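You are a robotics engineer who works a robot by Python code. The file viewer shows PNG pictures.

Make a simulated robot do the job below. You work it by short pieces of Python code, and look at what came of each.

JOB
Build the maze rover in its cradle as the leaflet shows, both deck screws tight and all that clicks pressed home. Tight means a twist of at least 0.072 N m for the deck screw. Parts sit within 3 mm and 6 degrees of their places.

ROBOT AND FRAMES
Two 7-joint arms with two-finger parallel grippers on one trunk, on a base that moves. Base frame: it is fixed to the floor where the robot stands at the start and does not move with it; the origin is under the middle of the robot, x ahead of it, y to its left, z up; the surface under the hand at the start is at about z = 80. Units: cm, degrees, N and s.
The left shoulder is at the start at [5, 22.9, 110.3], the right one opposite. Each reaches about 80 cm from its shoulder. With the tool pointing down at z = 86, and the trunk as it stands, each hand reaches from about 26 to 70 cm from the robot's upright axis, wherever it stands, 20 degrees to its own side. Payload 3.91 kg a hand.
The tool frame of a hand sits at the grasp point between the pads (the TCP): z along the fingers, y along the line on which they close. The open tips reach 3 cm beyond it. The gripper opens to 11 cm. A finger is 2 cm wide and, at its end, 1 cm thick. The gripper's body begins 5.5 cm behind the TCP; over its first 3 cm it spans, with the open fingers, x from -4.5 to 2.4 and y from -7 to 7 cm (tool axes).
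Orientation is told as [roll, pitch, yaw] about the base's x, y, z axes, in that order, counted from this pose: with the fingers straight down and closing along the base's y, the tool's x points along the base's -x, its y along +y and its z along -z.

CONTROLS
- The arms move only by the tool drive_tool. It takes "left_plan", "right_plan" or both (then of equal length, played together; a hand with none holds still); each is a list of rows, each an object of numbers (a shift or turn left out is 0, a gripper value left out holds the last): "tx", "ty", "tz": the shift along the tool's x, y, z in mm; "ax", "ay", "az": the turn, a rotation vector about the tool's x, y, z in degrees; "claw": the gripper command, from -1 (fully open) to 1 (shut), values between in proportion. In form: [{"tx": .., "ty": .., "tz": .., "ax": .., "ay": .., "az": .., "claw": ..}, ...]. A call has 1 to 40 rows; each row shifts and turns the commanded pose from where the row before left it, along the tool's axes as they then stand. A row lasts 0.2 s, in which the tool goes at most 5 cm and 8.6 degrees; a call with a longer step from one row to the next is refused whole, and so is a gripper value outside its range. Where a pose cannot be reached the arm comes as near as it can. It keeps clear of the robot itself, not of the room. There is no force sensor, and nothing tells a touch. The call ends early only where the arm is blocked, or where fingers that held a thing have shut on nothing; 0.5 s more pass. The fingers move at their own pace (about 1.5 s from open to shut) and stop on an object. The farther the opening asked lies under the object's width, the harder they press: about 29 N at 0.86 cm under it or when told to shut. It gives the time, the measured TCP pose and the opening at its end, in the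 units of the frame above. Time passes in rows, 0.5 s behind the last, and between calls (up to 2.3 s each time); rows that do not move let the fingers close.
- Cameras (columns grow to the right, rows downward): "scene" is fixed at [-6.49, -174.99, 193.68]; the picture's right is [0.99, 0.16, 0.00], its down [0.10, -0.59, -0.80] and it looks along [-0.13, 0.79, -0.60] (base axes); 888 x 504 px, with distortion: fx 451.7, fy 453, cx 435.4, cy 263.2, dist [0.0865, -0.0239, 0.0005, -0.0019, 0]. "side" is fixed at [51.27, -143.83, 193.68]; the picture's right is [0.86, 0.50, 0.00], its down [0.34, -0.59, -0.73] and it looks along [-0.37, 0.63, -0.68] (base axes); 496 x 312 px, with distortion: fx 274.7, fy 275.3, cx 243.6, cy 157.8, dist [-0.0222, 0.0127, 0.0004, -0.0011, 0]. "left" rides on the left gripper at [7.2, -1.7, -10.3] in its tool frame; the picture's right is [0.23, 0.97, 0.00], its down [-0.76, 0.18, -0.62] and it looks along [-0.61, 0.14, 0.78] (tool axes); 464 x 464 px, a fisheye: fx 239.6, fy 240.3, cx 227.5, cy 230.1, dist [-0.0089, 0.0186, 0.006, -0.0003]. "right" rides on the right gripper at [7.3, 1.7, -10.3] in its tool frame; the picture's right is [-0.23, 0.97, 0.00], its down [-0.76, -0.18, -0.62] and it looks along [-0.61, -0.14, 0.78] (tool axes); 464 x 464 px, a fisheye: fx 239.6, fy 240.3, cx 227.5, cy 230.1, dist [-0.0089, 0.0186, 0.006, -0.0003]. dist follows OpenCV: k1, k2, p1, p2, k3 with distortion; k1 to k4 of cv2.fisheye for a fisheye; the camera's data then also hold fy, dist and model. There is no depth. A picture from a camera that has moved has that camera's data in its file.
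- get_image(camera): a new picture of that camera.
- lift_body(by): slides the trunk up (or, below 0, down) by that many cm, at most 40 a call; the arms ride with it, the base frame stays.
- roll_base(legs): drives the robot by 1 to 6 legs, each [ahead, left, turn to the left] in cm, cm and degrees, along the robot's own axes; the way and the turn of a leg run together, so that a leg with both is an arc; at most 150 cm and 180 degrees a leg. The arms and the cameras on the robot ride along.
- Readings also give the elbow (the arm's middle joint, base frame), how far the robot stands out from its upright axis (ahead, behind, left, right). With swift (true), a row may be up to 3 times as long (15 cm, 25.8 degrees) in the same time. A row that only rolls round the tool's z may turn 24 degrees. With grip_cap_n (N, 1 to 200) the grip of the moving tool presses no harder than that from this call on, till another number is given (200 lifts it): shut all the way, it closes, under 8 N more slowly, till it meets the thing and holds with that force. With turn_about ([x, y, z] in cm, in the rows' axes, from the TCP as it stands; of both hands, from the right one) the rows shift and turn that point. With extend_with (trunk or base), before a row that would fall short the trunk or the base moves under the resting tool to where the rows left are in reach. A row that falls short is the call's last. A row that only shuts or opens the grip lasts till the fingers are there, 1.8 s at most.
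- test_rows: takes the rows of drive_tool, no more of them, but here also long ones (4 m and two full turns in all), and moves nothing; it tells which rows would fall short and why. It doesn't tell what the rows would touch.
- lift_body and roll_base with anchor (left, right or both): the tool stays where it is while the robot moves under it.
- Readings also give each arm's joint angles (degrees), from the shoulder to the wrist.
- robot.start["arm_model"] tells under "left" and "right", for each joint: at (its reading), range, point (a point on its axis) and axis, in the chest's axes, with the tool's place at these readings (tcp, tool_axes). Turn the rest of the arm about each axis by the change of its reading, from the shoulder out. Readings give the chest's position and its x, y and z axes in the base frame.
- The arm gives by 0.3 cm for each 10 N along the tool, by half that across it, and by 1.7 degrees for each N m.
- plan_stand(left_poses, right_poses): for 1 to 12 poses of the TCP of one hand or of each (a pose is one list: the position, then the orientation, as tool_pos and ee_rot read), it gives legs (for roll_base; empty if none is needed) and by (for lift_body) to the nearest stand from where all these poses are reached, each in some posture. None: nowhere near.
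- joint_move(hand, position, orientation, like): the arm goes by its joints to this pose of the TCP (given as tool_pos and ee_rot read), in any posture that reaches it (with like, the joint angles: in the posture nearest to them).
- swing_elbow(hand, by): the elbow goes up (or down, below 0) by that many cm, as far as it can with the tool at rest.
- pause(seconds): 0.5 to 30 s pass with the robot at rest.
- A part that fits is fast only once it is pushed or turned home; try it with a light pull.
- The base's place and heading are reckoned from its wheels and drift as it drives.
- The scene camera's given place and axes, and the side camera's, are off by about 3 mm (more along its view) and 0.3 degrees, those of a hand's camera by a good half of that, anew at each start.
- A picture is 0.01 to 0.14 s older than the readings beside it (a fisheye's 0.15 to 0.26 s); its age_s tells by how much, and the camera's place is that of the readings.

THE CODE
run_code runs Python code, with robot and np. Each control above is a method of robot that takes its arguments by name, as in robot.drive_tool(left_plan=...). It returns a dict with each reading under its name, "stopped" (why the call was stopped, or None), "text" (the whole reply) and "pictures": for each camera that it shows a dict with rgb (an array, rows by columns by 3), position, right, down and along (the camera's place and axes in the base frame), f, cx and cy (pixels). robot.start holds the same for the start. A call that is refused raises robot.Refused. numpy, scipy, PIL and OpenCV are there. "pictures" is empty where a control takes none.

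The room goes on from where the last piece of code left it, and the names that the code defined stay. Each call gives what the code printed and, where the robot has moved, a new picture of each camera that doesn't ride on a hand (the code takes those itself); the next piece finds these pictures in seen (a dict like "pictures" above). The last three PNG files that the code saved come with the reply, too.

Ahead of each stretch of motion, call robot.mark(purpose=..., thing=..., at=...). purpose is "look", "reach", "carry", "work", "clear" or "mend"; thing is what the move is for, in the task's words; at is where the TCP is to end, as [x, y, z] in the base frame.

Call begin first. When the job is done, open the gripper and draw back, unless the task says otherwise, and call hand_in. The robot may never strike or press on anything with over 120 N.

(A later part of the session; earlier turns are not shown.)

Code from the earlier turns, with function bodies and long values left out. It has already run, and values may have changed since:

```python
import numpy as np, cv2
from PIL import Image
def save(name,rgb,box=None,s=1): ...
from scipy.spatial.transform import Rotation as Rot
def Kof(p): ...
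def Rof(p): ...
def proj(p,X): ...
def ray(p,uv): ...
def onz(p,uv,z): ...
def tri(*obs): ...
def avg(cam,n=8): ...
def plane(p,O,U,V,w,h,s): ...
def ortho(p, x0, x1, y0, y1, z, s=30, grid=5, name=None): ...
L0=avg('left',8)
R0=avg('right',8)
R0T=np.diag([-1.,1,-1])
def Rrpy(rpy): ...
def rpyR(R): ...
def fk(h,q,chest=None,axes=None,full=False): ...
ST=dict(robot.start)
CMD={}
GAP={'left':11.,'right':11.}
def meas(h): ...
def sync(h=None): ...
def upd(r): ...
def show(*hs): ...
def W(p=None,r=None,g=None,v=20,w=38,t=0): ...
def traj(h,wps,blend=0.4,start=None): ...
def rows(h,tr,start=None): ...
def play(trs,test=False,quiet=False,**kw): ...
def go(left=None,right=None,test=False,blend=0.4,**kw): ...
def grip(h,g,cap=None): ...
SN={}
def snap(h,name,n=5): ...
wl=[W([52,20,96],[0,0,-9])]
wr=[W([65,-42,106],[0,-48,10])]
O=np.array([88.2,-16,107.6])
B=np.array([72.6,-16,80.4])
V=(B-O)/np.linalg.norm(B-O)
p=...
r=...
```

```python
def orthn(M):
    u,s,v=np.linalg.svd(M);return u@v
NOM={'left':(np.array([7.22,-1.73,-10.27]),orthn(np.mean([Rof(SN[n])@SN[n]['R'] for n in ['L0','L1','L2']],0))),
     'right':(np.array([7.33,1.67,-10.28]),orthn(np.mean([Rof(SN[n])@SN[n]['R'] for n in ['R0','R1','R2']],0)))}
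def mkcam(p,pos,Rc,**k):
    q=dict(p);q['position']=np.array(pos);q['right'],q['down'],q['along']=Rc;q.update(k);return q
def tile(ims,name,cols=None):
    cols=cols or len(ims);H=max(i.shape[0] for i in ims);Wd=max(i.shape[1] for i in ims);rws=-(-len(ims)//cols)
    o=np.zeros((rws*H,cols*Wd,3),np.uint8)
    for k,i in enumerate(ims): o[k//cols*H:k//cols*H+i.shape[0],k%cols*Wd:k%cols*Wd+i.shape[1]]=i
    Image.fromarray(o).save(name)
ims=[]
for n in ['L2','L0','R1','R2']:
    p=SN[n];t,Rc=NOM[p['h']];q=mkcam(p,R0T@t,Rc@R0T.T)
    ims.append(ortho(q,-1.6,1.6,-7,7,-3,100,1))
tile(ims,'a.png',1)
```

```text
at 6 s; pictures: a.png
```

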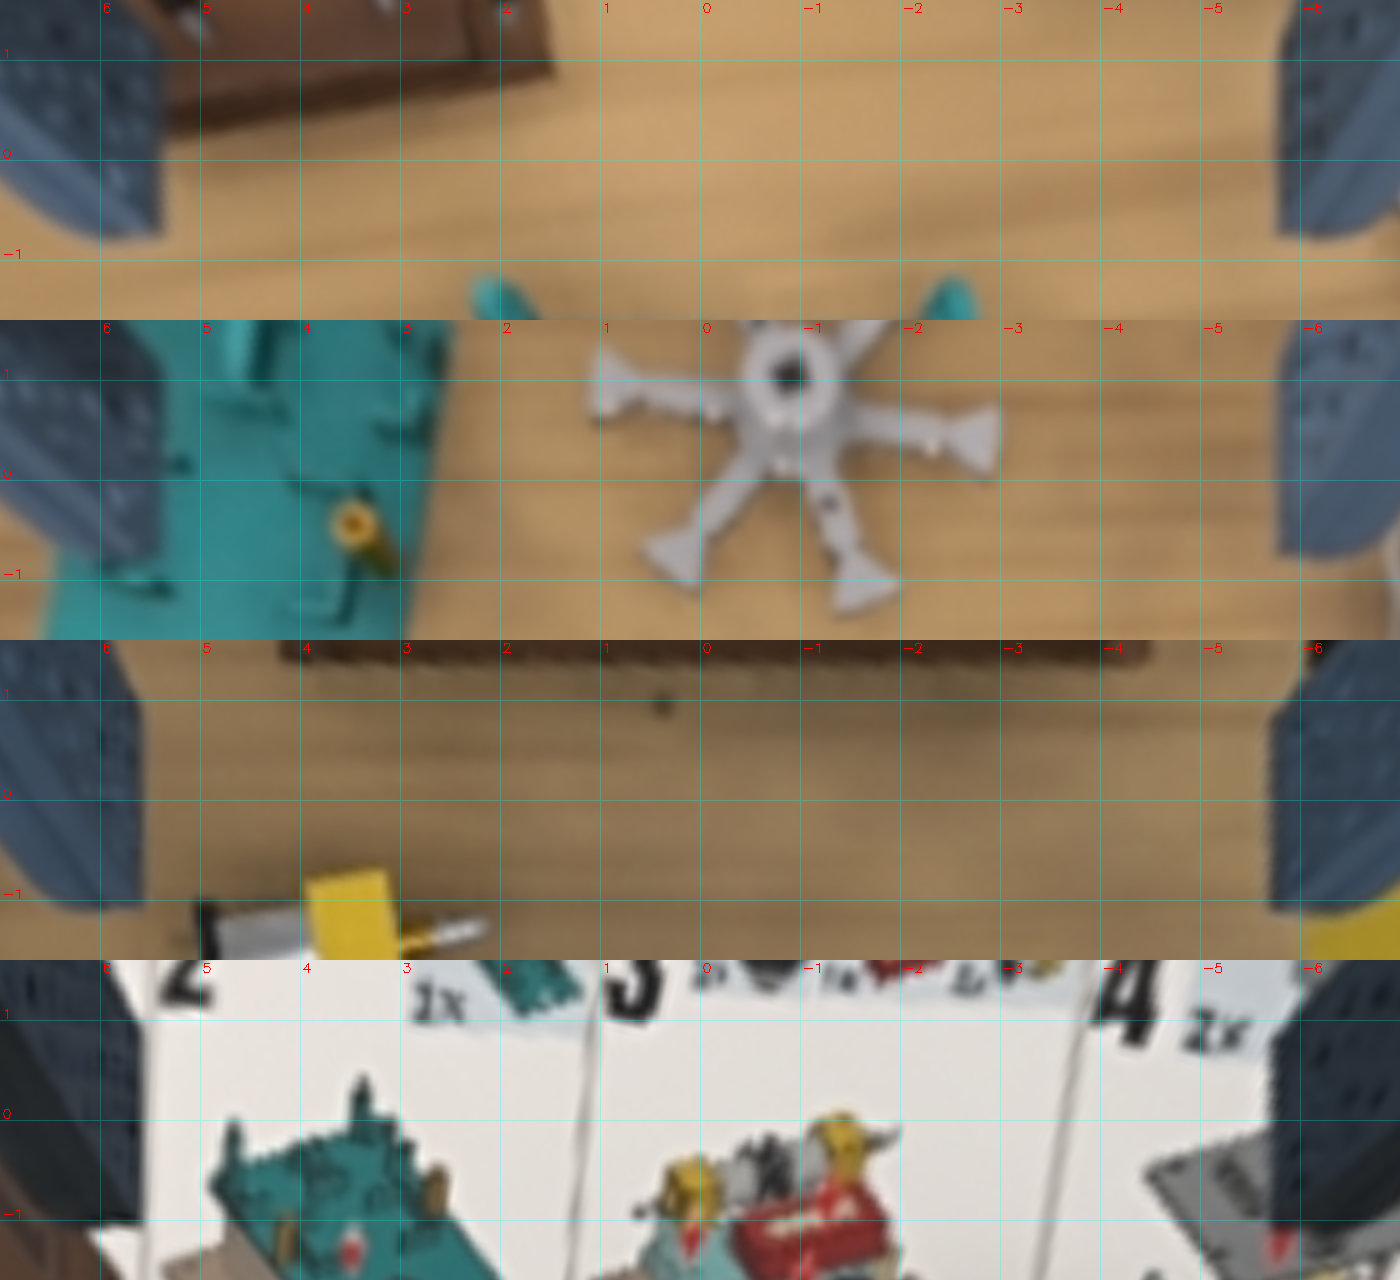

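```python
for n in SN: SN[n]['stand']=0 if n[1]=='0' else 1
FOBS={}
for h,n,pts in (('left','L2',[(-.78,5.36),(1.10,5.36),(-.77,-5.77),(1.13,-5.77)]),('right','R1',[(-1.09,5.56),(.87,5.56),(-1.12,-5.68),(.82,-5.68)])):
    t,Rc=NOM[h];q=mkcam(SN[n],R0T@t,Rc@R0T.T)
    FOBS[h]=[(np.sign(-x),np.sign(y),11.0,proj(q,[x,y,-3])) for x,y in pts]
CAL={'left':np.zeros(10),'right':np.zeros(10),'fing':np.zeros(3)};STAND={0:np.zeros(3),1:np.zeros(3)};REF=[1]
def rv(v): return cv2.Rodrigues(np.radians(np.asarray(v,float)))[0]
def tcp0(p):
    if 'tcp0' not in p:
        t,Rc=NOM[p['h']];R2=orthn(Rof(p).T@Rc);R=orthn(R2+p['R'])
        p['tcp0']=(.5*(p['tcp']+p['position']-R@t),R)
    return p['tcp0']
def tcpof(p,d=None,st=None):
    if isinstance(p,str): p=SN[p]
    pos,R=tcp0(p);d=p.get('d',np.zeros(6)) if d is None else d
    st=STAND[p['stand']] if st is None else st
    pos=pos+d[:3];R=rv(d[3:])@R
    if np.any(st):
        Z=rv([0,0,st[2]]);c=np.array([10,-10,0.]);pos=Z@(pos-c)+c+[st[0],st[1],0];R=Z@R
    return pos,R
def camat(p,pos,R,c=None):
    t,Rc=NOM[p['h']];c=CAL[p['h']] if c is None else c
    return mkcam(p,pos+R@(t+c[:3]),rv(c[3:6])@Rc@R.T,f=p['f']*(1+c[6]),fy=p['fy']*(1+c[6]),cx=p['cx']+c[7],cy=p['cy']+c[8],dist=p['dist']+np.array([c[9],0,0,0]))
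def C(n): return camat(SN[n],*tcpof(n))
def CT(n): return camat(SN[n],np.zeros(3),R0T)   # camera in upright tool coordinates
LM={}
def addlm(name,ref,xy,z,z0=80,rad=.6,table=False):
    c=C(ref);uv=proj(c,[xy[0],xy[1],z0]);LM[name]=dict(X=onz(c,uv,z),ref=ref,rad=rad,obs={ref:uv},table=table,live=True,z0=z)
def patch(c,X,rad,s=30):
    return plane(c,[X[0]+rad,X[1]+rad,X[2]],[0,-1,0],[-1,0,0],2*rad+1e-6,2*rad+1e-6,s).astype(np.float32).mean(2)
def track(n,sr=.7,thr=.85,only=None):
    c=C(n);k=0;s=30
    for name,l in LM.items():
        if n==l['ref'] or l.get('manual') or (only and name not in only) or (not only and not l['live']): continue
        cr=C(l['ref']);X=l['X'];uv=proj(c,X)
        if not(6<uv[0]<458 and 6<uv[1]<330) or np.hypot(uv[0]-228,uv[1]-230)>252 or np.linalg.norm(X-c['position'])>60: continue
        T=patch(cr,onz(cr,l['obs'][l['ref']],X[2]),l['rad']);I=patch(c,X,l['rad']+sr)
        T=cv2.GaussianBlur(T,(0,0),1.5);I=cv2.GaussianBlur(I,(0,0),1.5)
        M=cv2.matchTemplate(I,T,cv2.TM_CCOEFF_NORMED);_,mx,_,(u,v)=cv2.minMaxLoc(M)
        if mx<thr or not(0<u<M.shape[1]-1 and 0<v<M.shape[0]-1): l['obs'].pop(n,None);continue
        du=.5*(M[v,u-1]-M[v,u+1])/(M[v,u-1]-2*mx+M[v,u+1]);dv=.5*(M[v-1,u]-M[v+1,u])/(M[v-1,u]-2*mx+M[v+1,u])
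        l['obs'][n]=proj(c,X+[-((v+dv)/s-sr),-((u+du)/s-sr),0]);k+=1
    return k
from scipy.sparse import lil_matrix
TZ=[80.]
def BA(verbose=True):
    lms=[k for k,l in LM.items() if len(l['obs'])>1];ims=sorted({n for k in lms for n in LM[k]['obs']});sts=[s for s in STAND if s!=REF[0]]
    x0=np.r_[CAL['left'],CAL['right'],CAL['fing'],TZ[0],np.concatenate([STAND[s] for s in sts]),np.concatenate([SN[n].get('d',np.zeros(6)) for n in ims]),np.concatenate([LM[k]['X'] for k in lms])]
    oS=24;oI=oS+3*len(sts);oL=oI+6*len(ims)
    ob={n:([i for i,k in enumerate(lms) if n in LM[k]['obs']],np.array([LM[k]['obs'][n] for k in lms if n in LM[k]['obs']]),np.array([LM[k].get('sig',.25) for k in lms if n in LM[k]['obs']])) for n in ims}
    tb=np.array([LM[k]['table'] for k in lms]);z0=np.array([LM[k]['z0'] for k in lms])
    sc=np.array([.18,.18,.25,.18,.18,.18,.003,.8,.8,.003])
    def rim(x,j):
        n=ims[j];p=SN[n];X=x[oL:].reshape(-1,3);s=p['stand']
        st=x[oS+3*sts.index(s):oS+3*sts.index(s)+3] if s in sts else np.zeros(3)
        c=camat(p,*tcpof(p,x[oI+6*j:oI+6*j+6],st),x[:10] if p['h']=='left' else x[10:20])
        return (proj(c,X[ob[n][0]])-ob[n][1])/ob[n][2][:,None]
    def rfin(x):
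        o=[]
        for h,n,c in(('left','L2',x[:10]),('right','R1',x[10:20])):
            q=camat(SN[n],np.zeros(3),np.eye(3),c)
            for sx,sy,g,uv in FOBS[h]: o+=list((proj(q,[sx*(.97+x[20]),sy*(g/2+x[21]),3+x[22]])-uv)/.4)
        return np.array(o)
    x=x0.copy();N=len(x)
    ps=np.r_[sc,sc,.05,.05,.1,.3,np.tile([.7,.7,.7],len(sts)),np.tile([.05,.05,.05,.08,.08,.08],len(ims))];pm=np.zeros(len(ps));pm[23]=80
    for it in range(8):
        H=np.zeros((N,N));g=np.zeros(N);i=np.arange(oL);H[i,i]+=1/ps**2;g[:oL]+=(x[:oL]-pm)/ps**2
        for k in range(len(lms)):
            z=oL+3*k+2
            if tb[k]: w=1/.02**2;e=x[z]-x[23];H[z,z]+=w;H[23,23]+=w;H[z,23]-=w;H[23,z]-=w;g[z]+=w*e;g[23]-=w*e
            else: H[z,z]+=.25;g[z]+=.25*(x[z]-z0[k])
        def num(f,idx,r0):
            J=[]
            for a in idx: y=x.copy();y[a]+=1e-5;J.append((f(y).ravel()-r0.ravel())/1e-5)
            return np.array(J).T
        r=rfin(x);J=num(rfin,range(23),r);H[:23,:23]+=J.T@J;g[:23]+=J.T@r
        for j,n in enumerate(ims):
            p=SN[n];r=rim(x,j);s=p['stand']
            idx=list(range(10) if p['h']=='left' else range(10,20))+(list(range(oS+3*sts.index(s),oS+3*sts.index(s)+3)) if s in sts else [])+list(range(oI+6*j,oI+6*j+6))
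            J=num(lambda y:rim(y,j),idx,r);m=len(r);JL=np.zeros((2*m,3*m));li=np.array(ob[n][0])
            D=num(lambda y:rim(y,j),[oL+3*li+a for a in range(3)],r)
            for a in range(m): JL[2*a:2*a+2,3*a:3*a+3]=D[2*a:2*a+2]
            idx=np.r_[idx,(oL+3*li[:,None]+np.arange(3)).ravel()];J=np.c_[J,JL]
            w=np.repeat(1/(1+(r**2).sum(1)/(100 if it<2 else 6)),2)
            H[np.ix_(idx,idx)]+=J.T@(J*w[:,None]);g[idx]+=J.T@(w*r.ravel())
        x-=np.linalg.solve(H+1e-6*np.eye(N),g)
    sd=np.sqrt(np.diag(np.linalg.inv(H+1e-6*np.eye(N))))
    CAL['left'],CAL['right'],CAL['fing'],TZ[0]=x[:10],x[10:20],x[20:23],x[23]
    for j,s in enumerate(sts): STAND[s]=x[oS+3*j:oS+3*j+3]
    for j,n in enumerate(ims): SN[n]['d']=x[oI+6*j:oI+6*j+6]
    for j,k in enumerate(lms): LM[k]['X']=x[oL+3*j:oL+3*j+3];LM[k]['sd']=sd[oL+3*j:oL+3*j+3]
    print('calL',CAL['left'],sd[:3]);print('calR',CAL['right'],sd[10:13]);print('fing',CAL['fing'],'table',round(TZ[0],3),round(sd[23],3),STAND)
    for j,n in enumerate(ims):
        e=np.linalg.norm(rim(x,j),axis=1)*ob[n][2]
        if verbose is True or n in verbose: print(n,len(e),'med %.2f'%np.median(e),SN[n]['d'],[(lms[a],round(float(b),1)) for a,b in zip(ob[n][0],e) if b>1])
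for i,xy in enumerate([(48.05,-33.4),(63.65,-50.9),(38.65,-19.4),(41.75,-27.2),(39.6,-37.0)]): addlm('t%d'%i,'R1',xy,80,table=True)
for i,xy in enumerate([(39.8,-11.7),(37.65,-12.2),(37.3,-41.05)]): addlm('u%d'%i,'R0',xy,80,table=True)
addlm('t10','L1',(61.7,-8.0),80,table=True)
addlm('t11','L2',(53.65,31.35),80,80.4,table=True);addlm('t12','L2',(39.27,17.1),80,80.4,table=True,rad=.5)
for i,xy in enumerate([(53.15,-51.45),(53.15,-60.05),(45.1,-50.8),(45.13,-60.7)]): addlm('deck%d'%i,'R1',xy,82)
addlm('decks','R1',(42.75,-55.9),82.6,rad=1.2)
addlm('wh2','R1',(48.73,-42.4),82.2,rad=1.9)
for i,xy in enumerate([(44.1,-19.9),(44.1,-31.05),(61.95,-31.05)]): addlm('cs%d'%i,'R1',xy,80.9);LM['cs%d'%i]['sig']=.5
addlm('cs3','R0',(62.2,-21.05),80.9);LM['cs3']['sig']=.5
for i,xy in enumerate([(63.25,-19.95),(63.1,-33.4)]): addlm('cc%d'%i,'R0',xy,80.8);LM['cc%d'%i]['sig']=.5
def addpx(name,ref,uv,z,**k): X=onz(C(ref),uv,z);addlm(name,ref,X[:2],z,z,**k)
addpx('wh1','L2',(312/2,465/2),82.2,rad=1.9)
addpx('hub','L2',(185/2,272/2),82.5,rad=.9)
addpx('om1','L2',(177/2,220/2),80.8,rad=.5);addpx('om2','L2',(220/2,307/2),80.8,rad=.5)
for i,uv in enumerate([(159,182),(248,184),(285,275),(124,257),(163,331)]): addpx('omt%d'%i,'L2',np.array(uv)/2,80.8,rad=1.3);LM['omt%d'%i]['sig']=.5
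addpx('chole','L2',(519/2,106/2),80.3,rad=1.4)
addpx('so1','L2',(402/2,182/2),83.5,rad=.5);addpx('so2','L2',(587/2,229/2),83.5,rad=.5)
addlm('bat','L1',(67.45,-7.2),82.8,rad=1.2);LM['bat']['sig']=.6
addpx('leafc','R1',(415/2,505/2),80.3,rad=1.2);addpx('leafd','R1',(816/2,434/2),80.3,rad=1.0);LM['leafc']['sig']=LM['leafd']['sig']=.6
for n in SN: print(n,track(n,1.0,.8))
BA()
for n in SN: print(n,track(n,.5,.8))
BA()
for k,l in LM.items(): print(k,l['X'],list(l['obs']))
```

```text
L1 19
R1 4
L2 2
R2 2
L0 20
R0 15
calL [ 0.155  0.126 -0.034  0.008 -0.133 -0.026 -0.    -0.53  -0.319 -0.   ] [0.06  0.035 0.1  ]
calR [-0.197  0.087  0.105  0.049  0.063  0.105  0.     0.237 -0.313 -0.001] [0.063 0.037 0.101]
fing [-0.016  0.052 -0.077] table 79.926 0.107 {0: array([-0.102,  0.125,  0.136]), 1: array([0., 0., 0.])}
L0 20 med 0.14 [ 0.002 -0.017  0.014 -0.026 -0.015 -0.02 ] [('t0', 2.8), ('cc0', 4.1), ('bat', 2.3)]
L1 21 med 0.14 [ 0.005  0.043 -0.007  0.056  0.008  0.038] [('bat', 1.0)]
L2 12 med 0.05 [ 0.002 -0.012  0.014 -0.024  0.01   0.021] []
R0 20 med 0.10 [-0.003  0.018 -0.002  0.017  0.003  0.021] [('cc1', 2.4)]
R1 20 med 0.08 [ 0.003 -0.032  0.001 -0.035 -0.017 -0.037] [('cc0', 4.3)]
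R2 2 med 0.23 [-0.01   0.    -0.016 -0.001  0.017 -0.003] []
L1 17
R1 4
L2 2
R2 2
L0 19
R0 15
calL [ 0.152  0.13  -0.035  0.005 -0.138 -0.03  -0.    -0.465 -0.287 -0.   ] [0.06  0.035 0.1  ]
calR [-0.196  0.087  0.099  0.051  0.062  0.115  0.     0.232 -0.282 -0.001] [0.063 0.037 0.101]
fing [-0.016  0.053 -0.078] table 79.923 0.107 {0: array([-0.104,  0.134,  0.122]), 1: array([0., 0., 0.])}
L0 19 med 0.11 [ 0.001 -0.016  0.014 -0.026 -0.013 -0.027] [('t0', 1.1), ('bat', 1.9)]
L1 20 med 0.13 [ 0.007  0.046 -0.009  0.057  0.006  0.043] []
L2 12 med 0.06 [ 0.002 -0.013  0.013 -0.024  0.01   0.021] [('bat', 1.7)]
R0 20 med 0.09 [-0.002  0.016 -0.002  0.018 -0.001  0.026] [('cc1', 2.5)]
R1 20 med 0.08 [ 0.002 -0.033  0.003 -0.038 -0.014 -0.038] []
R2 2 med 0.24 [-0.01  -0.    -0.017 -0.002  0.018 -0.003] []
t0 [ 48.304 -33.575  79.93 ] ['R1', 'L1', 'L0', 'R0']
t1 [ 63.909 -50.984  79.923] ['R1', 'L1', 'R0']
t2 [ 38.881 -19.527  79.923] ['R1', 'R0']
t3 [ 41.989 -27.299  79.921] ['R1', 'L1', 'L0', 'R0']
t4 [ 39.834 -37.069  79.922] ['R1', 'L1', 'L0', 'R0']
u0 [ 39.915 -11.516  79.922] ['R0', 'L1', 'L0']
u1 [ 37.764 -12.008  79.921] ['R0', 'L1', 'L0']
u2 [ 37.515 -40.901  79.924] ['R0', 'L1', 'R1', 'L0']
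t10 [61.642 -7.52  79.925] ['L1', 'R1', 'L2', 'L0']
t11 [53.791 31.537 80.   ] ['L2']
t12 [39.053 17.287 79.923] ['L2', 'L1', 'L0']
deck0 [ 52.673 -51.26   82.201] ['R1', 'L1']
deck1 [ 52.693 -59.275  82.228] ['R1', 'L1', 'R0']
deck2 [ 45.189 -50.647  82.231] ['R1', 'L1', 'R0']
deck3 [ 45.202 -59.866  82.271] ['R1', 'L1', 'R0']
decks [ 42.973 -55.275  82.758] ['R1', 'L1', 'R0']
wh2 [ 48.654 -42.752  81.728] ['R1', 'L1']
cs0 [ 44.297 -20.731  80.782] ['R1', 'L1', 'L0', 'R0']
cs1 [ 44.329 -31.541  80.751] ['R1', 'R0']
cs2 [ 61.685 -31.566  80.765] ['R1', 'R0']
cs3 [ 61.411 -21.177  80.9  ] ['R0']
cc0 [ 62.649 -19.834  80.761] ['R0', 'L1']
cc1 [ 62.187 -33.097  80.538] ['R0', 'R1']
wh1 [65.065 11.275 81.753] ['L2', 'L0', 'R0']
hub [51.36   4.778 82.087] ['L2', 'L1', 'L0', 'R0']
om1 [48.583  3.704 80.428] ['L2', 'L0', 'R0']
om2 [54.223  5.89  80.411] ['L2', 'L0']
omt0 [46.154  2.768 80.479] ['L2', 'L1', 'L0']
omt1 [46.89   8.482 80.532] ['L2', 'L0']
omt2 [52.272 10.383 80.506] ['L2', 'L0']
omt3 [50.494 -0.638 80.457] ['L2', 'L0']
omt4 [55.658  1.415 80.587] ['L2', 'L0']
chole [42.527 22.268 80.3  ] ['L2']
so1 [46.763 16.984 83.5  ] ['L2']
so2 [48.153 25.798 83.5  ] ['L2']
bat [65.174 -7.629 82.864] ['L1', 'L2', 'L0', 'R1']
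leafc [ 72.885 -58.651  80.792] ['R1', 'R2']
leafd [ 74.347 -15.787  79.76 ] ['R1', 'R2']
at 6 s; pictures: none, as the robot has not moved
```

```python
tile([ortho(C(n),43,63,-33.5,-19,84.3,36,1) for n in ['R0','R1','L1']],'a.png')
tile([ortho(C(n),39,59,14,28.5,80.3,36,1) for n in ['L2','L0','L1']],'b.png')
def tri_o(*obs):
    X,e=tri(*[(C(n),proj(C(n),X)) for n,X in obs]);return X,np.round(np.linalg.norm(e,axis=1),1)
```

```text
at 6 s; pictures: a.png, b.png
```

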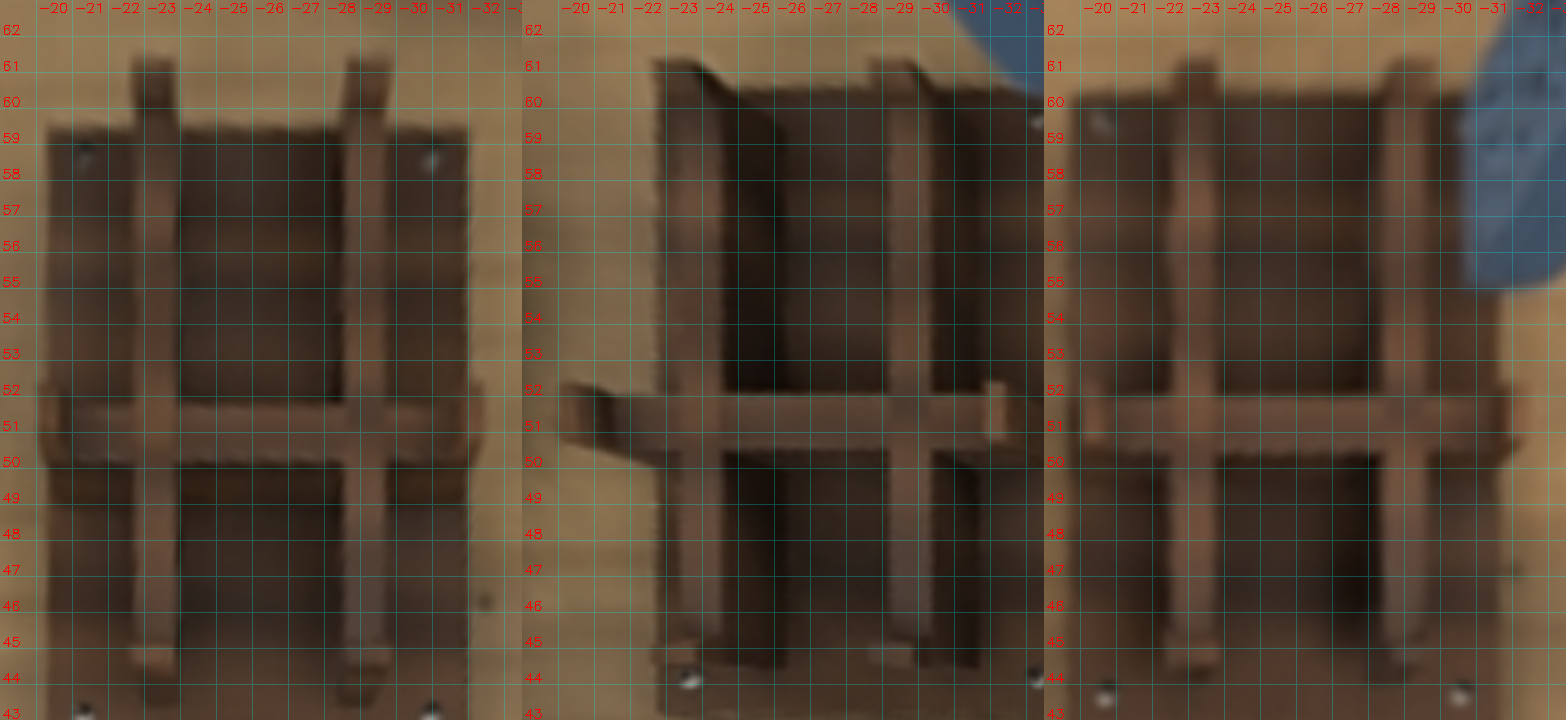

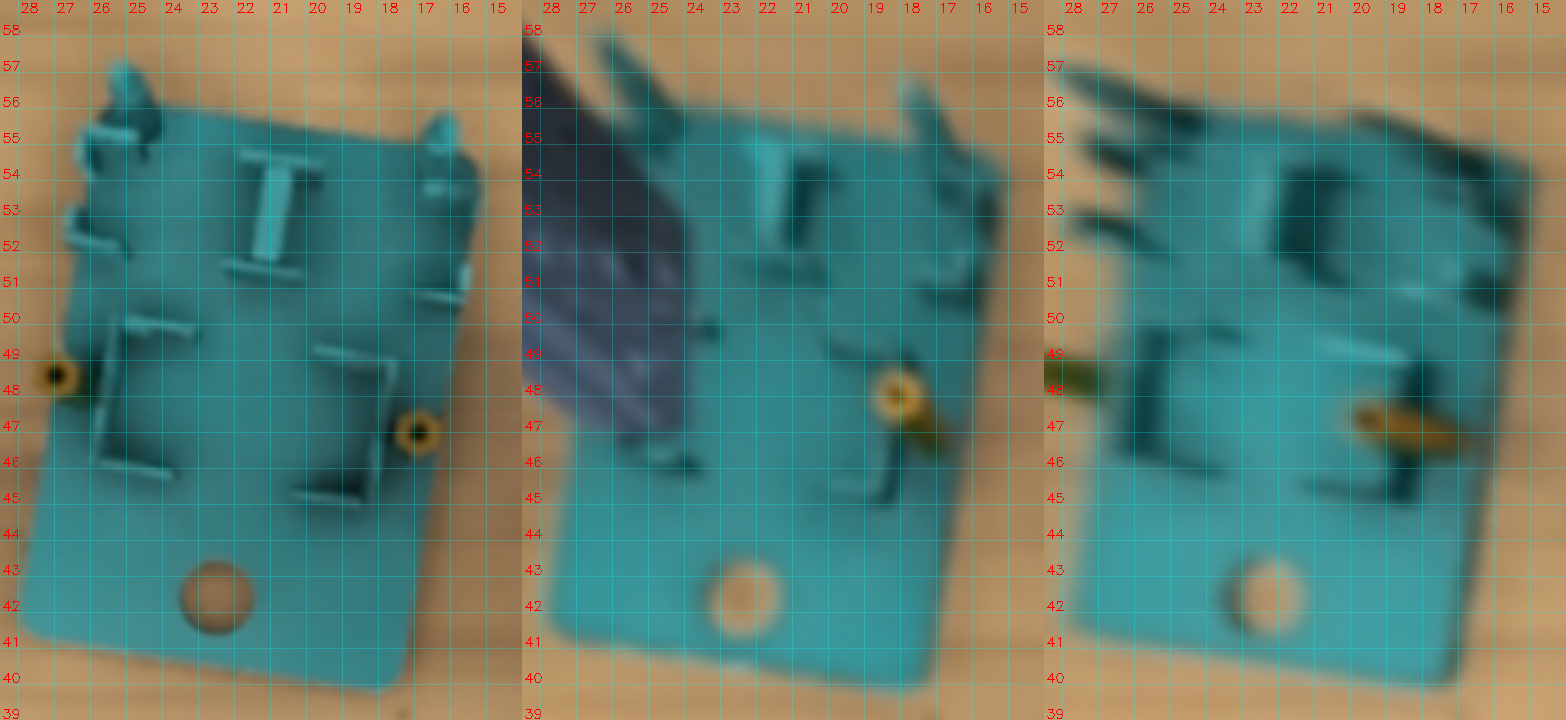

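```python
LAY={}
def frame_view(c,O,U,V,u0,u1,v0,v1,s,grid=1):
    # picture up = U, left = V
    O,U,V=map(lambda a:np.asarray(a,float),(O,U,V))
    im=plane(c,O+u1*U+v1*V,-V,-U,v1-v0+1e-6,u1-u0+1e-6,s).copy()
    return im
def views(names,box,z,s,f,grid=1,cols=None,F=None,gain=1,gam=1,wire=None):
    x0,x1,y0,y1=box;ims=[];cams=[]
    for n in names:
        c=C(n) if isinstance(n,str) else n
        if F is not None: c=infr(c,F)
        if gain!=1 or gam!=1: c=dict(c);c['rgb']=np.clip(255*(c['rgb']/255.)**gam*gain,0,255).astype(np.uint8)
        im=ortho(c,x0,x1,y0,y1,z,s,grid);cams.append(c)
        if wire is not None:
            for w in wire:
                w=np.asarray(w,float);o=c['position'];X=o+(w-o)*((z-o[2])/(w[:,2]-o[2]))[:,None]
                pts=np.round(np.c_[(y1-X[:,1])*s-.5,(x1-X[:,0])*s-.5]*16).astype(np.int32)
                cv2.polylines(im,[pts],False,(255,0,255),1,cv2.LINE_AA,4)
        ims.append(im)
    tile(ims,f+'.png',cols);LAY[f]=(cams,box,z,s,cols or len(ims),ims[0].shape)
def infr(c,F): return mkcam(c,F[1].T@(c['position']-F[0]),Rof(c)@F[1])
def pk(f,u,v):
    cams,(x0,x1,y0,y1),z,s,cols,sh=LAY[f];c=cams[int(v//sh[0])*cols+int(u//sh[1])]
    return c,proj(c,[x1-(v%sh[0])/s,y1-(u%sh[1])/s,z])
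def T(f,*pts):
    X,e=tri(*[pk(f,*p) for p in pts]);return X,np.round(np.linalg.norm(e,axis=1),1)
def Z(f,u,v,z): return onz(*pk(f,u,v),z)
print('rail L x bar',T('a',(156,433),(701,422),(1193,425)))
print('rail R x bar',T('a',(366,433),(911,422),(1406,425)))
print('stop R',T('a',(473,411),(995,411),(1512,411)))
print('stop L',T('a',(49,411),(572,411),(1093,411)))
print('stop FL',T('a',(152,656),(673,655),(1192,653)))
print('stop FR',T('a',(368,656),(890,655),(1410,653)))
print('stop BL far',T('a',(154,60),(674,60),(1194,60)))
print('stop BR far',T('a',(370,60),(890,60),(1410,60)))
print('so1',T('b',(418,433),(896,396),(1368,418)))
print('pin L',T('b',(124,70),(606,43),(1062,70)))
print('pin R',T('b',(444,123),(910,88),(1365,122)))
print('rib',T('b',(272,214),(770,190),(1260,205)))
print('hole',T('b',(217,598),(744,599),(1270,597)))
views(['L2'],(39,58,14,29),80.25,70,'c',grid=0)
```

```text
Traceback (most recent call last):
  File "code11", line 29, in <module>
    print('rail L x bar',T('a',(156,433),(701,422),(1193,425)))
                         ~^^^^^^^^^^^^^^^^^^^^^^^^^^^^^^^^^^^^
  File "code11", line 27, in T
    X,e=tri(*[pk(f,*p) for p in pts]);return X,np.round(np.linalg.norm(e,axis=1),1)
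              ~~^^^^^^
  File "code11", line 24, in pk
    cams,(x0,x1,y0,y1),z,s,cols,sh=LAY[f];c=cams[int(v//sh[0])*cols+int(u//sh[1])]
                                   ~~~^^^
KeyError: 'a'
at 6 s; pictures: none, as the robot has not moved
```

```python
views(['R0','R1','L1'],(43,63,-33.5,-19),84.3,36,'a');views(['L2','L0','L1'],(39,59,14,28.5),80.3,36,'b')
import os;os.remove('a.png');os.remove('b.png')
print('rail L x bar',T('a',(156,433),(701,422),(1193,425)))
print('rail R x bar',T('a',(366,433),(911,422),(1406,425)))
print('stop R',T('a',(473,411),(995,411),(1512,411)))
print('stop L',T('a',(49,411),(572,411),(1093,411)))
print('stop FL',T('a',(152,656),(673,655),(1192,653)))
print('stop FR',T('a',(368,656),(890,655),(1410,653)))
print('stop BL far',T('a',(154,60),(674,60),(1194,60)))
print('stop BR far',T('a',(370,60),(890,60),(1410,60)))
print('so1',T('b',(418,433),(896,396),(1368,418)))
print('pin L',T('b',(124,70),(606,43),(1062,70)))
print('pin R',T('b',(444,123),(910,88),(1365,122)))
print('rib',T('b',(272,214),(770,190),(1260,205)))
print('hole',T('b',(217,598),(744,599),(1270,597)))
views(['L2'],(39,58,14,29),80.25,70,'c',grid=0)
```

```text
rail L x bar (array([ 51.538, -23.24 ,  83.391]), array([0.2, 0. , 0.1]))
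rail R x bar (array([ 51.522, -29.275,  83.428]), array([0.1, 0. , 0. ]))
stop R (array([ 51.622, -32.094,  84.209]), array([0.4, 0.1, 0.4]))
stop L (array([ 51.595, -20.36 ,  84.274]), array([0., 0., 0.]))
stop FL (array([ 44.83 , -23.161,  84.238]), array([0.5, 0.1, 0.4]))
stop FR (array([ 44.827, -29.2  ,  84.251]), array([0.4, 0.1, 0.3]))
stop BL far (array([ 61.348, -23.218,  84.281]), array([0.3, 0.1, 0.3]))
stop BR far (array([ 61.346, -29.222,  84.283]), array([0.3, 0.1, 0.3]))
so1 (array([46.76 , 17.125, 82.726]), array([0.3, 0.1, 0.1]))
pin L (array([55.586, 24.401, 83.285]), array([0.2, 0.1, 0.1]))
pin R (array([54.248, 16.527, 83.412]), array([0.2, 0.2, 0.2]))
rib (array([52.629, 20.832, 81.884]), array([0.9, 0.2, 0.2]))
hole (array([42.42 , 22.468, 80.078]), array([0.5, 0.1, 0.1]))
at 6 s; pictures: c.png
```

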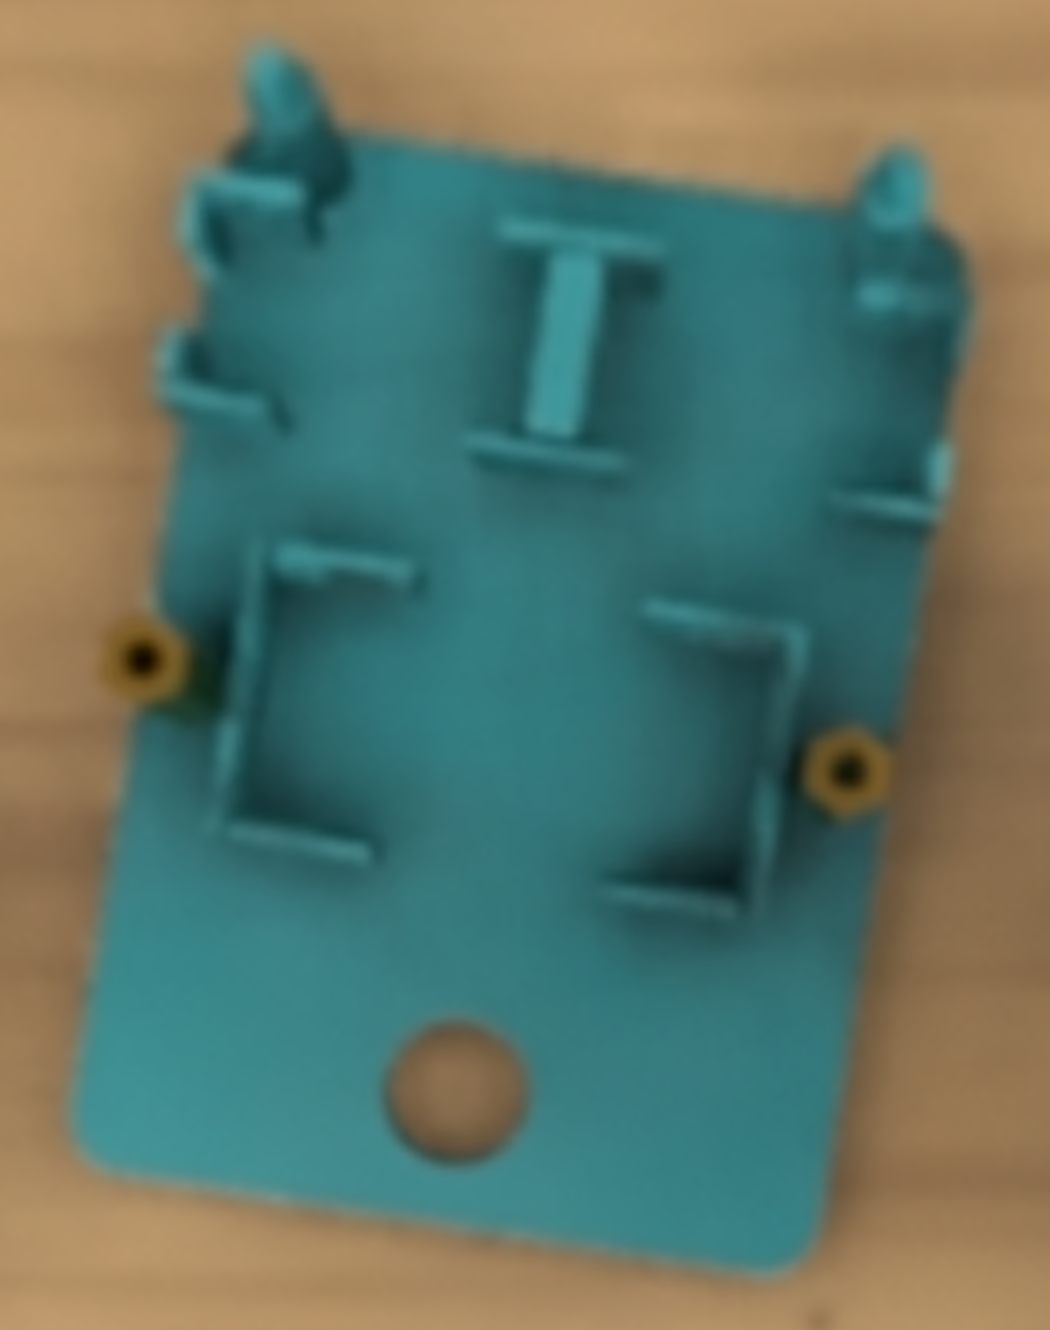

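```python
def Fr(p,yaw,pitch=0,roll=0): return (np.array(p,float),Rot.from_euler('xyz',[roll,pitch,yaw],degrees=True).as_matrix())
def loc(F,X): return (np.asarray(X)-F[0])@F[1]
def wor(F,X): return np.asarray(X)@F[1].T+F[0]
F=Fr([48,21.6,79.95],-8.95)
for nm,uv,z in [('front',(120,1172),80.25),('front',(760,1276),80.25),('back',(360,134),80.25),('back',(850,210),80.25),('l',(72,1120),80.25),('l',(155,590),80.25),('r',(822,1230),80.25),('r',(970,300),80.25),('hole',(456,1091),80.25),('soL',(142,660),82.8),('soR',(849,771),82.8),('rib',(564,345),82),('Hf',(545,453),81.5),('Hb',(580,237),81.5),('ribf',(550,432),82),('ribb',(578,255),82)]:
    print(nm,loc(F,Z('c',*uv,z)))
g=Z('c',564,345,82);print(g)
robot.mark(purpose='reach',thing='chassis',at=[g[0],g[1],83.8])
wl=[W([g[0],g[1],87.5],[0,0,-8.95],g=3.2,v=12)]
go(wl,test=True);go(wl)
CUR=[1]
def look(h,name,ba=False):
    p=snap(h,name);p['stand']=CUR[0];print(name,'tracked',track(name,.5,.8))
    if ba: BA([name])
    pos,R=tcpof(name);print(name,'tcp',pos,rpyR(R),'minus cmd',pos-CMD[h][0]);return p
look('left','L3',True)
views(['L3','L2'],(-9,10,-7,7),0.3,55,'a',F=F)
save('b.png',SN['L3']['rgb'],None,2)
```

```text
front [-7.545  4.567  0.3  ]
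front [-7.591 -4.695  0.3  ]
back [7.636 3.488 0.3  ]
back [ 7.653 -3.596  0.3  ]
l [-6.918  5.36   0.3  ]
l [0.746 5.367 0.3  ]
r [-6.804 -5.468  0.3  ]
r [ 6.649 -5.49   0.3  ]
hole [-5.655  0.006  0.3  ]
soL [-0.559  4.596  2.85 ]
soR [-0.554 -4.628  2.85 ]
rib [ 4.554 -0.056  2.05 ]
Hf [3.222 0.027 1.55 ]
Hb [6.198 0.014 1.55 ]
ribf [ 3.379 -0.052  2.05 ]
ribb [ 5.768 -0.054  2.05 ]
[52.49  20.836 82.   ]
7 rows: every row is in reach
left pos [52.36 20.72 87.32] rot [0.1, 0.2, -8.9] gap 3.2 err [-0.13  -0.116 -0.18 ] [0.13  0.182 0.05 ] q [  86.   76.  -93.   99.  -92.   84. -166.]
t 7.2 chest [9.87, -22.04, 110.46] base [9.75, -22.04, -0.1]
L3 tracked 13
calL [ 0.155  0.149 -0.087 -0.041 -0.097  0.013  0.001 -0.445 -0.115 -0.   ] [0.058 0.034 0.099]
calR [-0.204  0.091  0.083  0.038  0.058  0.158  0.001  0.332 -0.199 -0.001] [0.062 0.036 0.101]
fing [-0.016  0.053 -0.09 ] table 79.872 0.103 {0: array([-0.127,  0.125,  0.122]), 1: array([0., 0., 0.])}
L3 13 med 0.10 [ 0.042  0.043  0.132 -0.039 -0.013 -0.008] []
L3 tcp [52.502 20.764 87.531] [ 0.045  0.17  -8.973] minus cmd [ 0.013 -0.072  0.031]
at 7 s; pictures: scene, side, a.png, b.png
```

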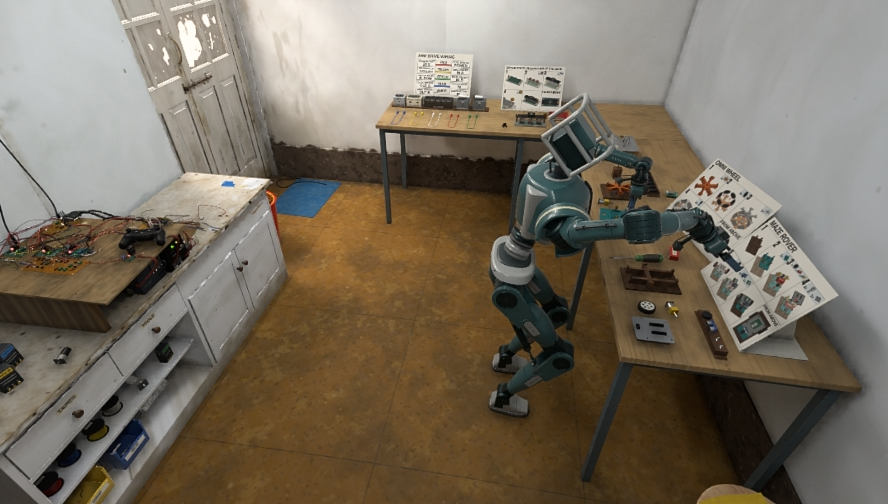

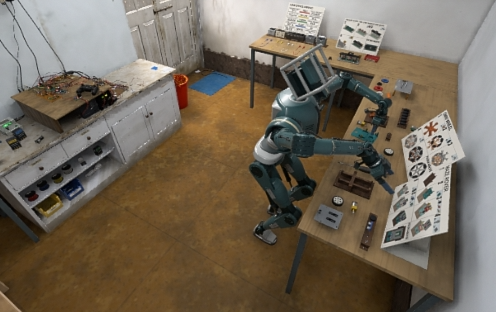

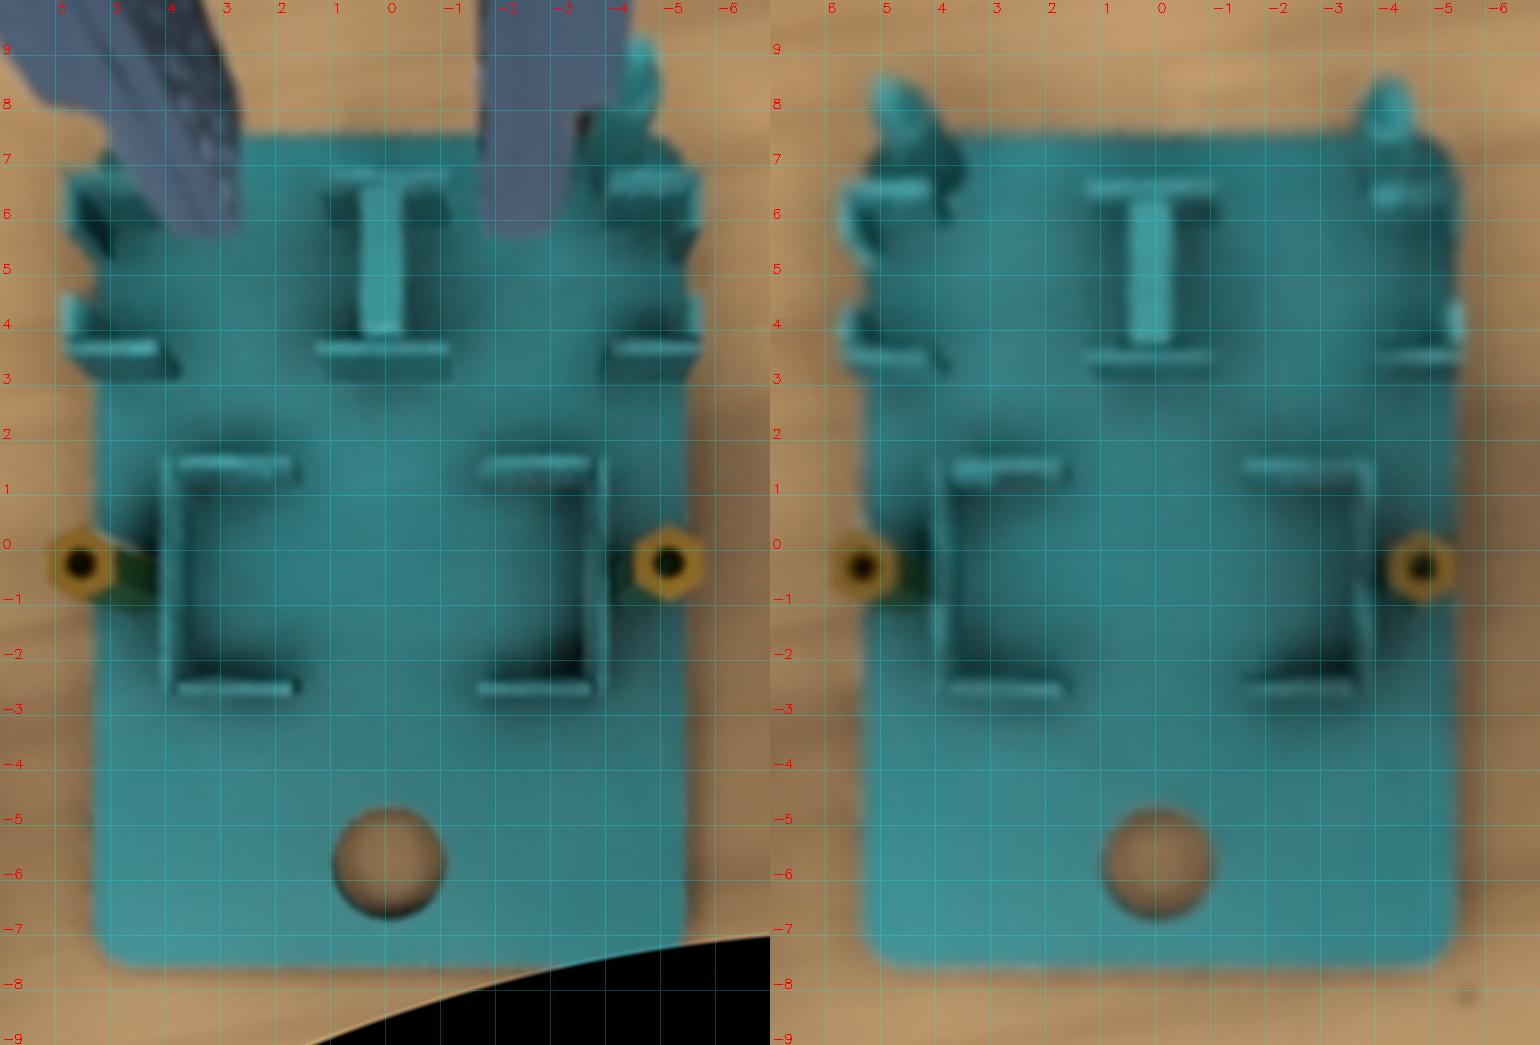

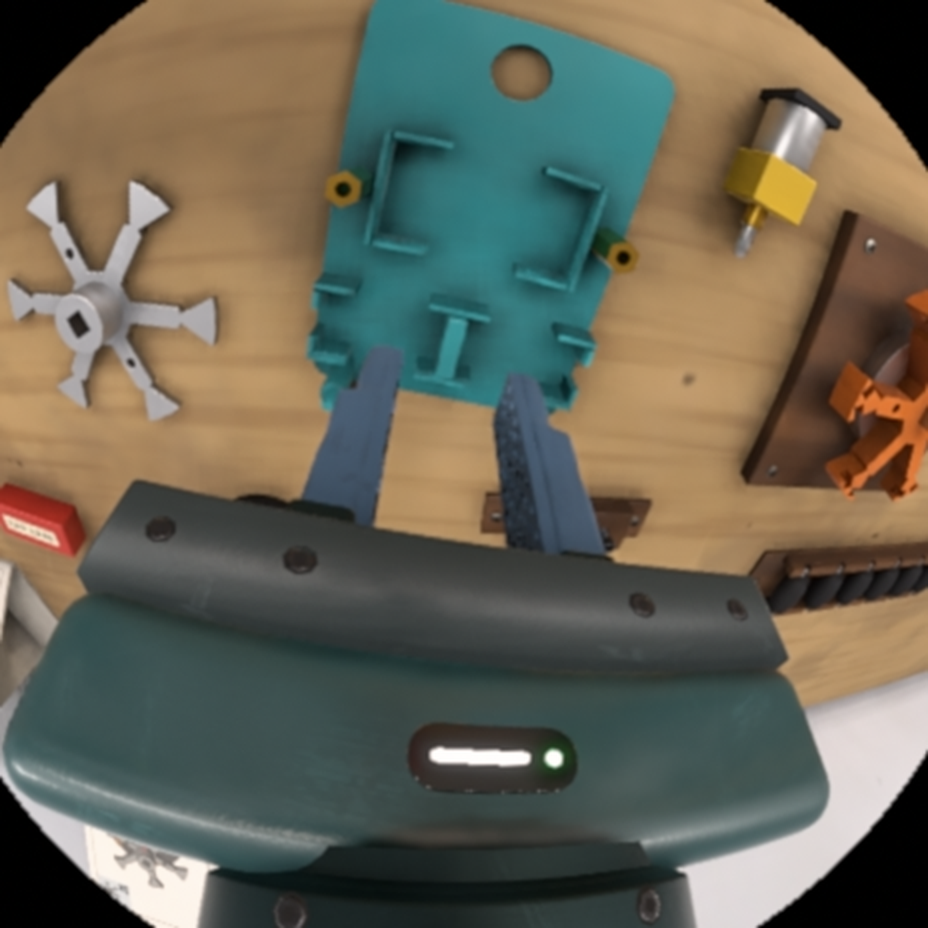

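```python
g=wor(F,[4.6,-0.07,0]);g[2]=83.65
robot.mark(purpose='reach',thing='chassis',at=list(g))
go([W(g+[0,.05,0],v=6)])
grip('left',0)
look('left','L4')
views(['L4'],(-9,10,-7,7),0.3,45,'a',F=F)
```

```text
left pos [52.5  20.77 83.45] rot [0.1, 0.2, -8.9] gap 3.2 err [-0.033 -0.095 -0.2  ] [0.13  0.182 0.05 ] q [  82.   75.  -94.   97.  -94.   78. -166.]
t 8.7 chest [9.87, -22.04, 110.46] base [9.75, -22.04, -0.1]
left pos [52.51 20.78 83.45] rot [0.1, 0.2, -8.9] gap 0.63 err [-0.023 -0.085 -0.2  ] [0.13  0.182 0.05 ] q [  82.   75.  -94.   97.  -94.   78. -166.]
t 9.7 chest [9.87, -22.04, 110.46] base [9.75, -22.04, -0.1]
L4 tracked 9
L4 tcp [52.471 20.817 83.576] [ 0.045  0.23  -8.912] minus cmd [-0.062 -0.048 -0.074]
at 10 s; pictures: scene, side, a.png
```

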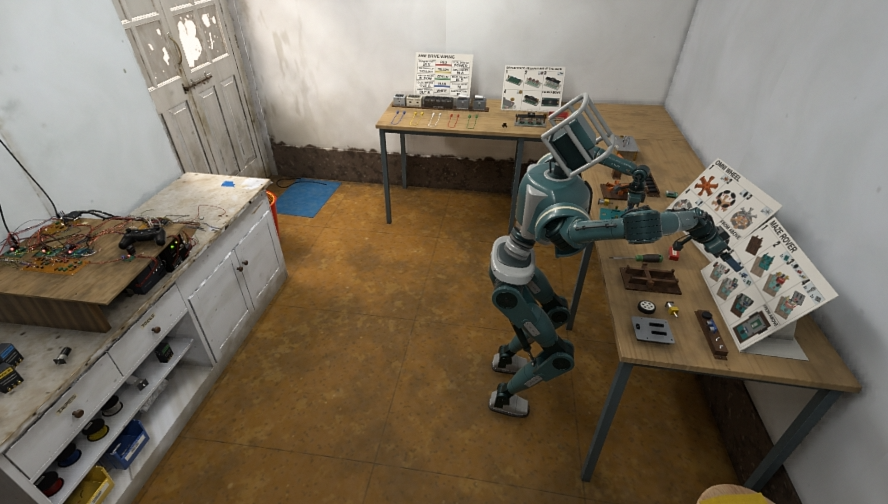

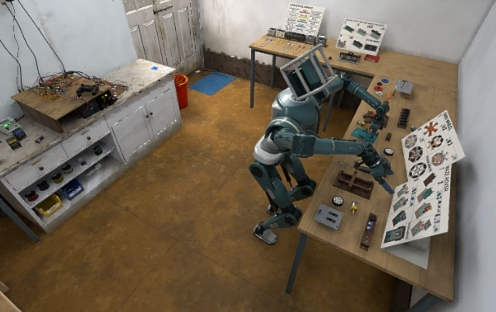

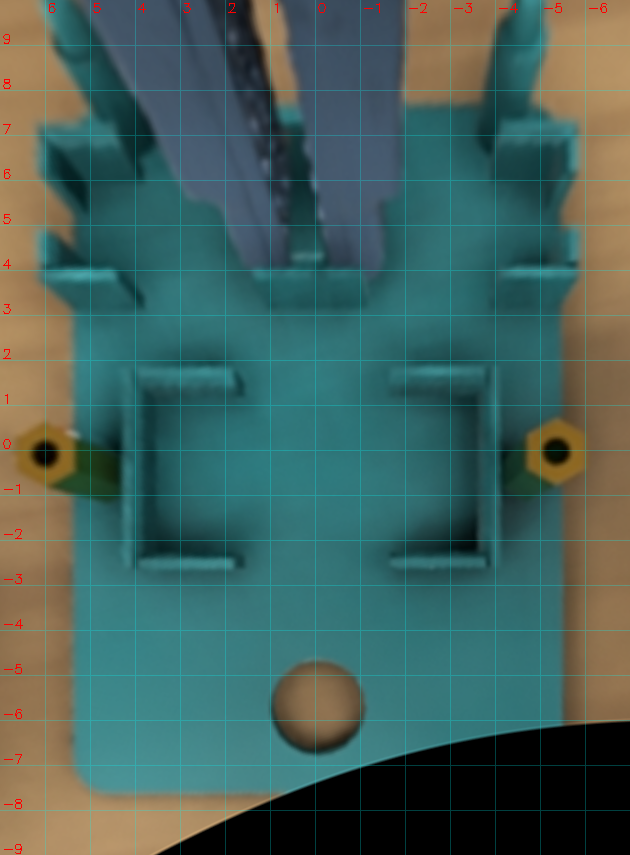

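```python
def dead(*pre):
    for k in LM:
        if k.startswith(pre): LM[k]['live']=False
dead('chole','so1','so2')
wl=[W([52.6,20.5,89],v=10),W([54,12,93],[0,0,-6]),W([57.5,-22,93],[0,0,0]),W([57.52,-26.2,91.5],v=10),W([57.52,-26.2,88.7],v=6)]
wr=[W([65,-45.5,96],[0,0,0],g=6,v=10,w=20)]
go(wl,wr,test=True)
robot.mark(purpose='carry',thing='chassis',at=[57.5,-26.2,87.1])
go(wl,wr)
look('right','R3');look('left','L5',True)
views(['L5'],(42,64,-34.5,-18),85.25,45,'a')
views(['R3'],(52,72,-64,-36),83,50,'b')
save('c.png',SN['R3']['rgb'],None,2)
```

```text
21 rows: every row is in reach
left pos [ 57.39 -26.28  88.67] rot [0.0, 0.0, 0.4] gap 0.63 err [-0.13 -0.08 -0.03] [0.  0.  0.4] q [  89.    5.  -93.   76.  -90.   87. -109.]
right pos [ 64.89 -45.56  95.97] rot [-0.1, 0.0, -0.2] gap 5.99 err [-0.11 -0.06 -0.03] [-0.1  0.  -0.2] q [-64. 147.  55.  77. 116. -77.  34.]
t 14.4 chest [9.93, -22.04, 110.28] base [9.75, -22.04, -0.1]
R3 tracked 7
R3 tcp [ 64.91  -45.643  96.002] [-0.067 -0.021 -0.114] minus cmd [-0.09  -0.143  0.002]
L5 tracked 3
calL [ 0.149  0.15  -0.062 -0.038 -0.11  -0.033  0.    -0.333 -0.242 -0.   ] [0.055 0.031 0.093]
calR [-0.214  0.095  0.097  0.04   0.072  0.14  -0.     0.354 -0.197 -0.001] [0.06  0.035 0.095]
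fing [-0.016  0.051 -0.089] table 79.919 0.092 {0: array([-0.122,  0.127,  0.128]), 1: array([0., 0., 0.])}
L5 3 med 0.08 [ 0.008  0.001 -0.018  0.034  0.002 -0.044] []
L5 tcp [ 57.45  -26.303  88.683] [ 0.057 -0.011  0.26 ] minus cmd [-0.07  -0.103 -0.017]
at 14 s; pictures: scene, side, a.png, b.png, c.png
```

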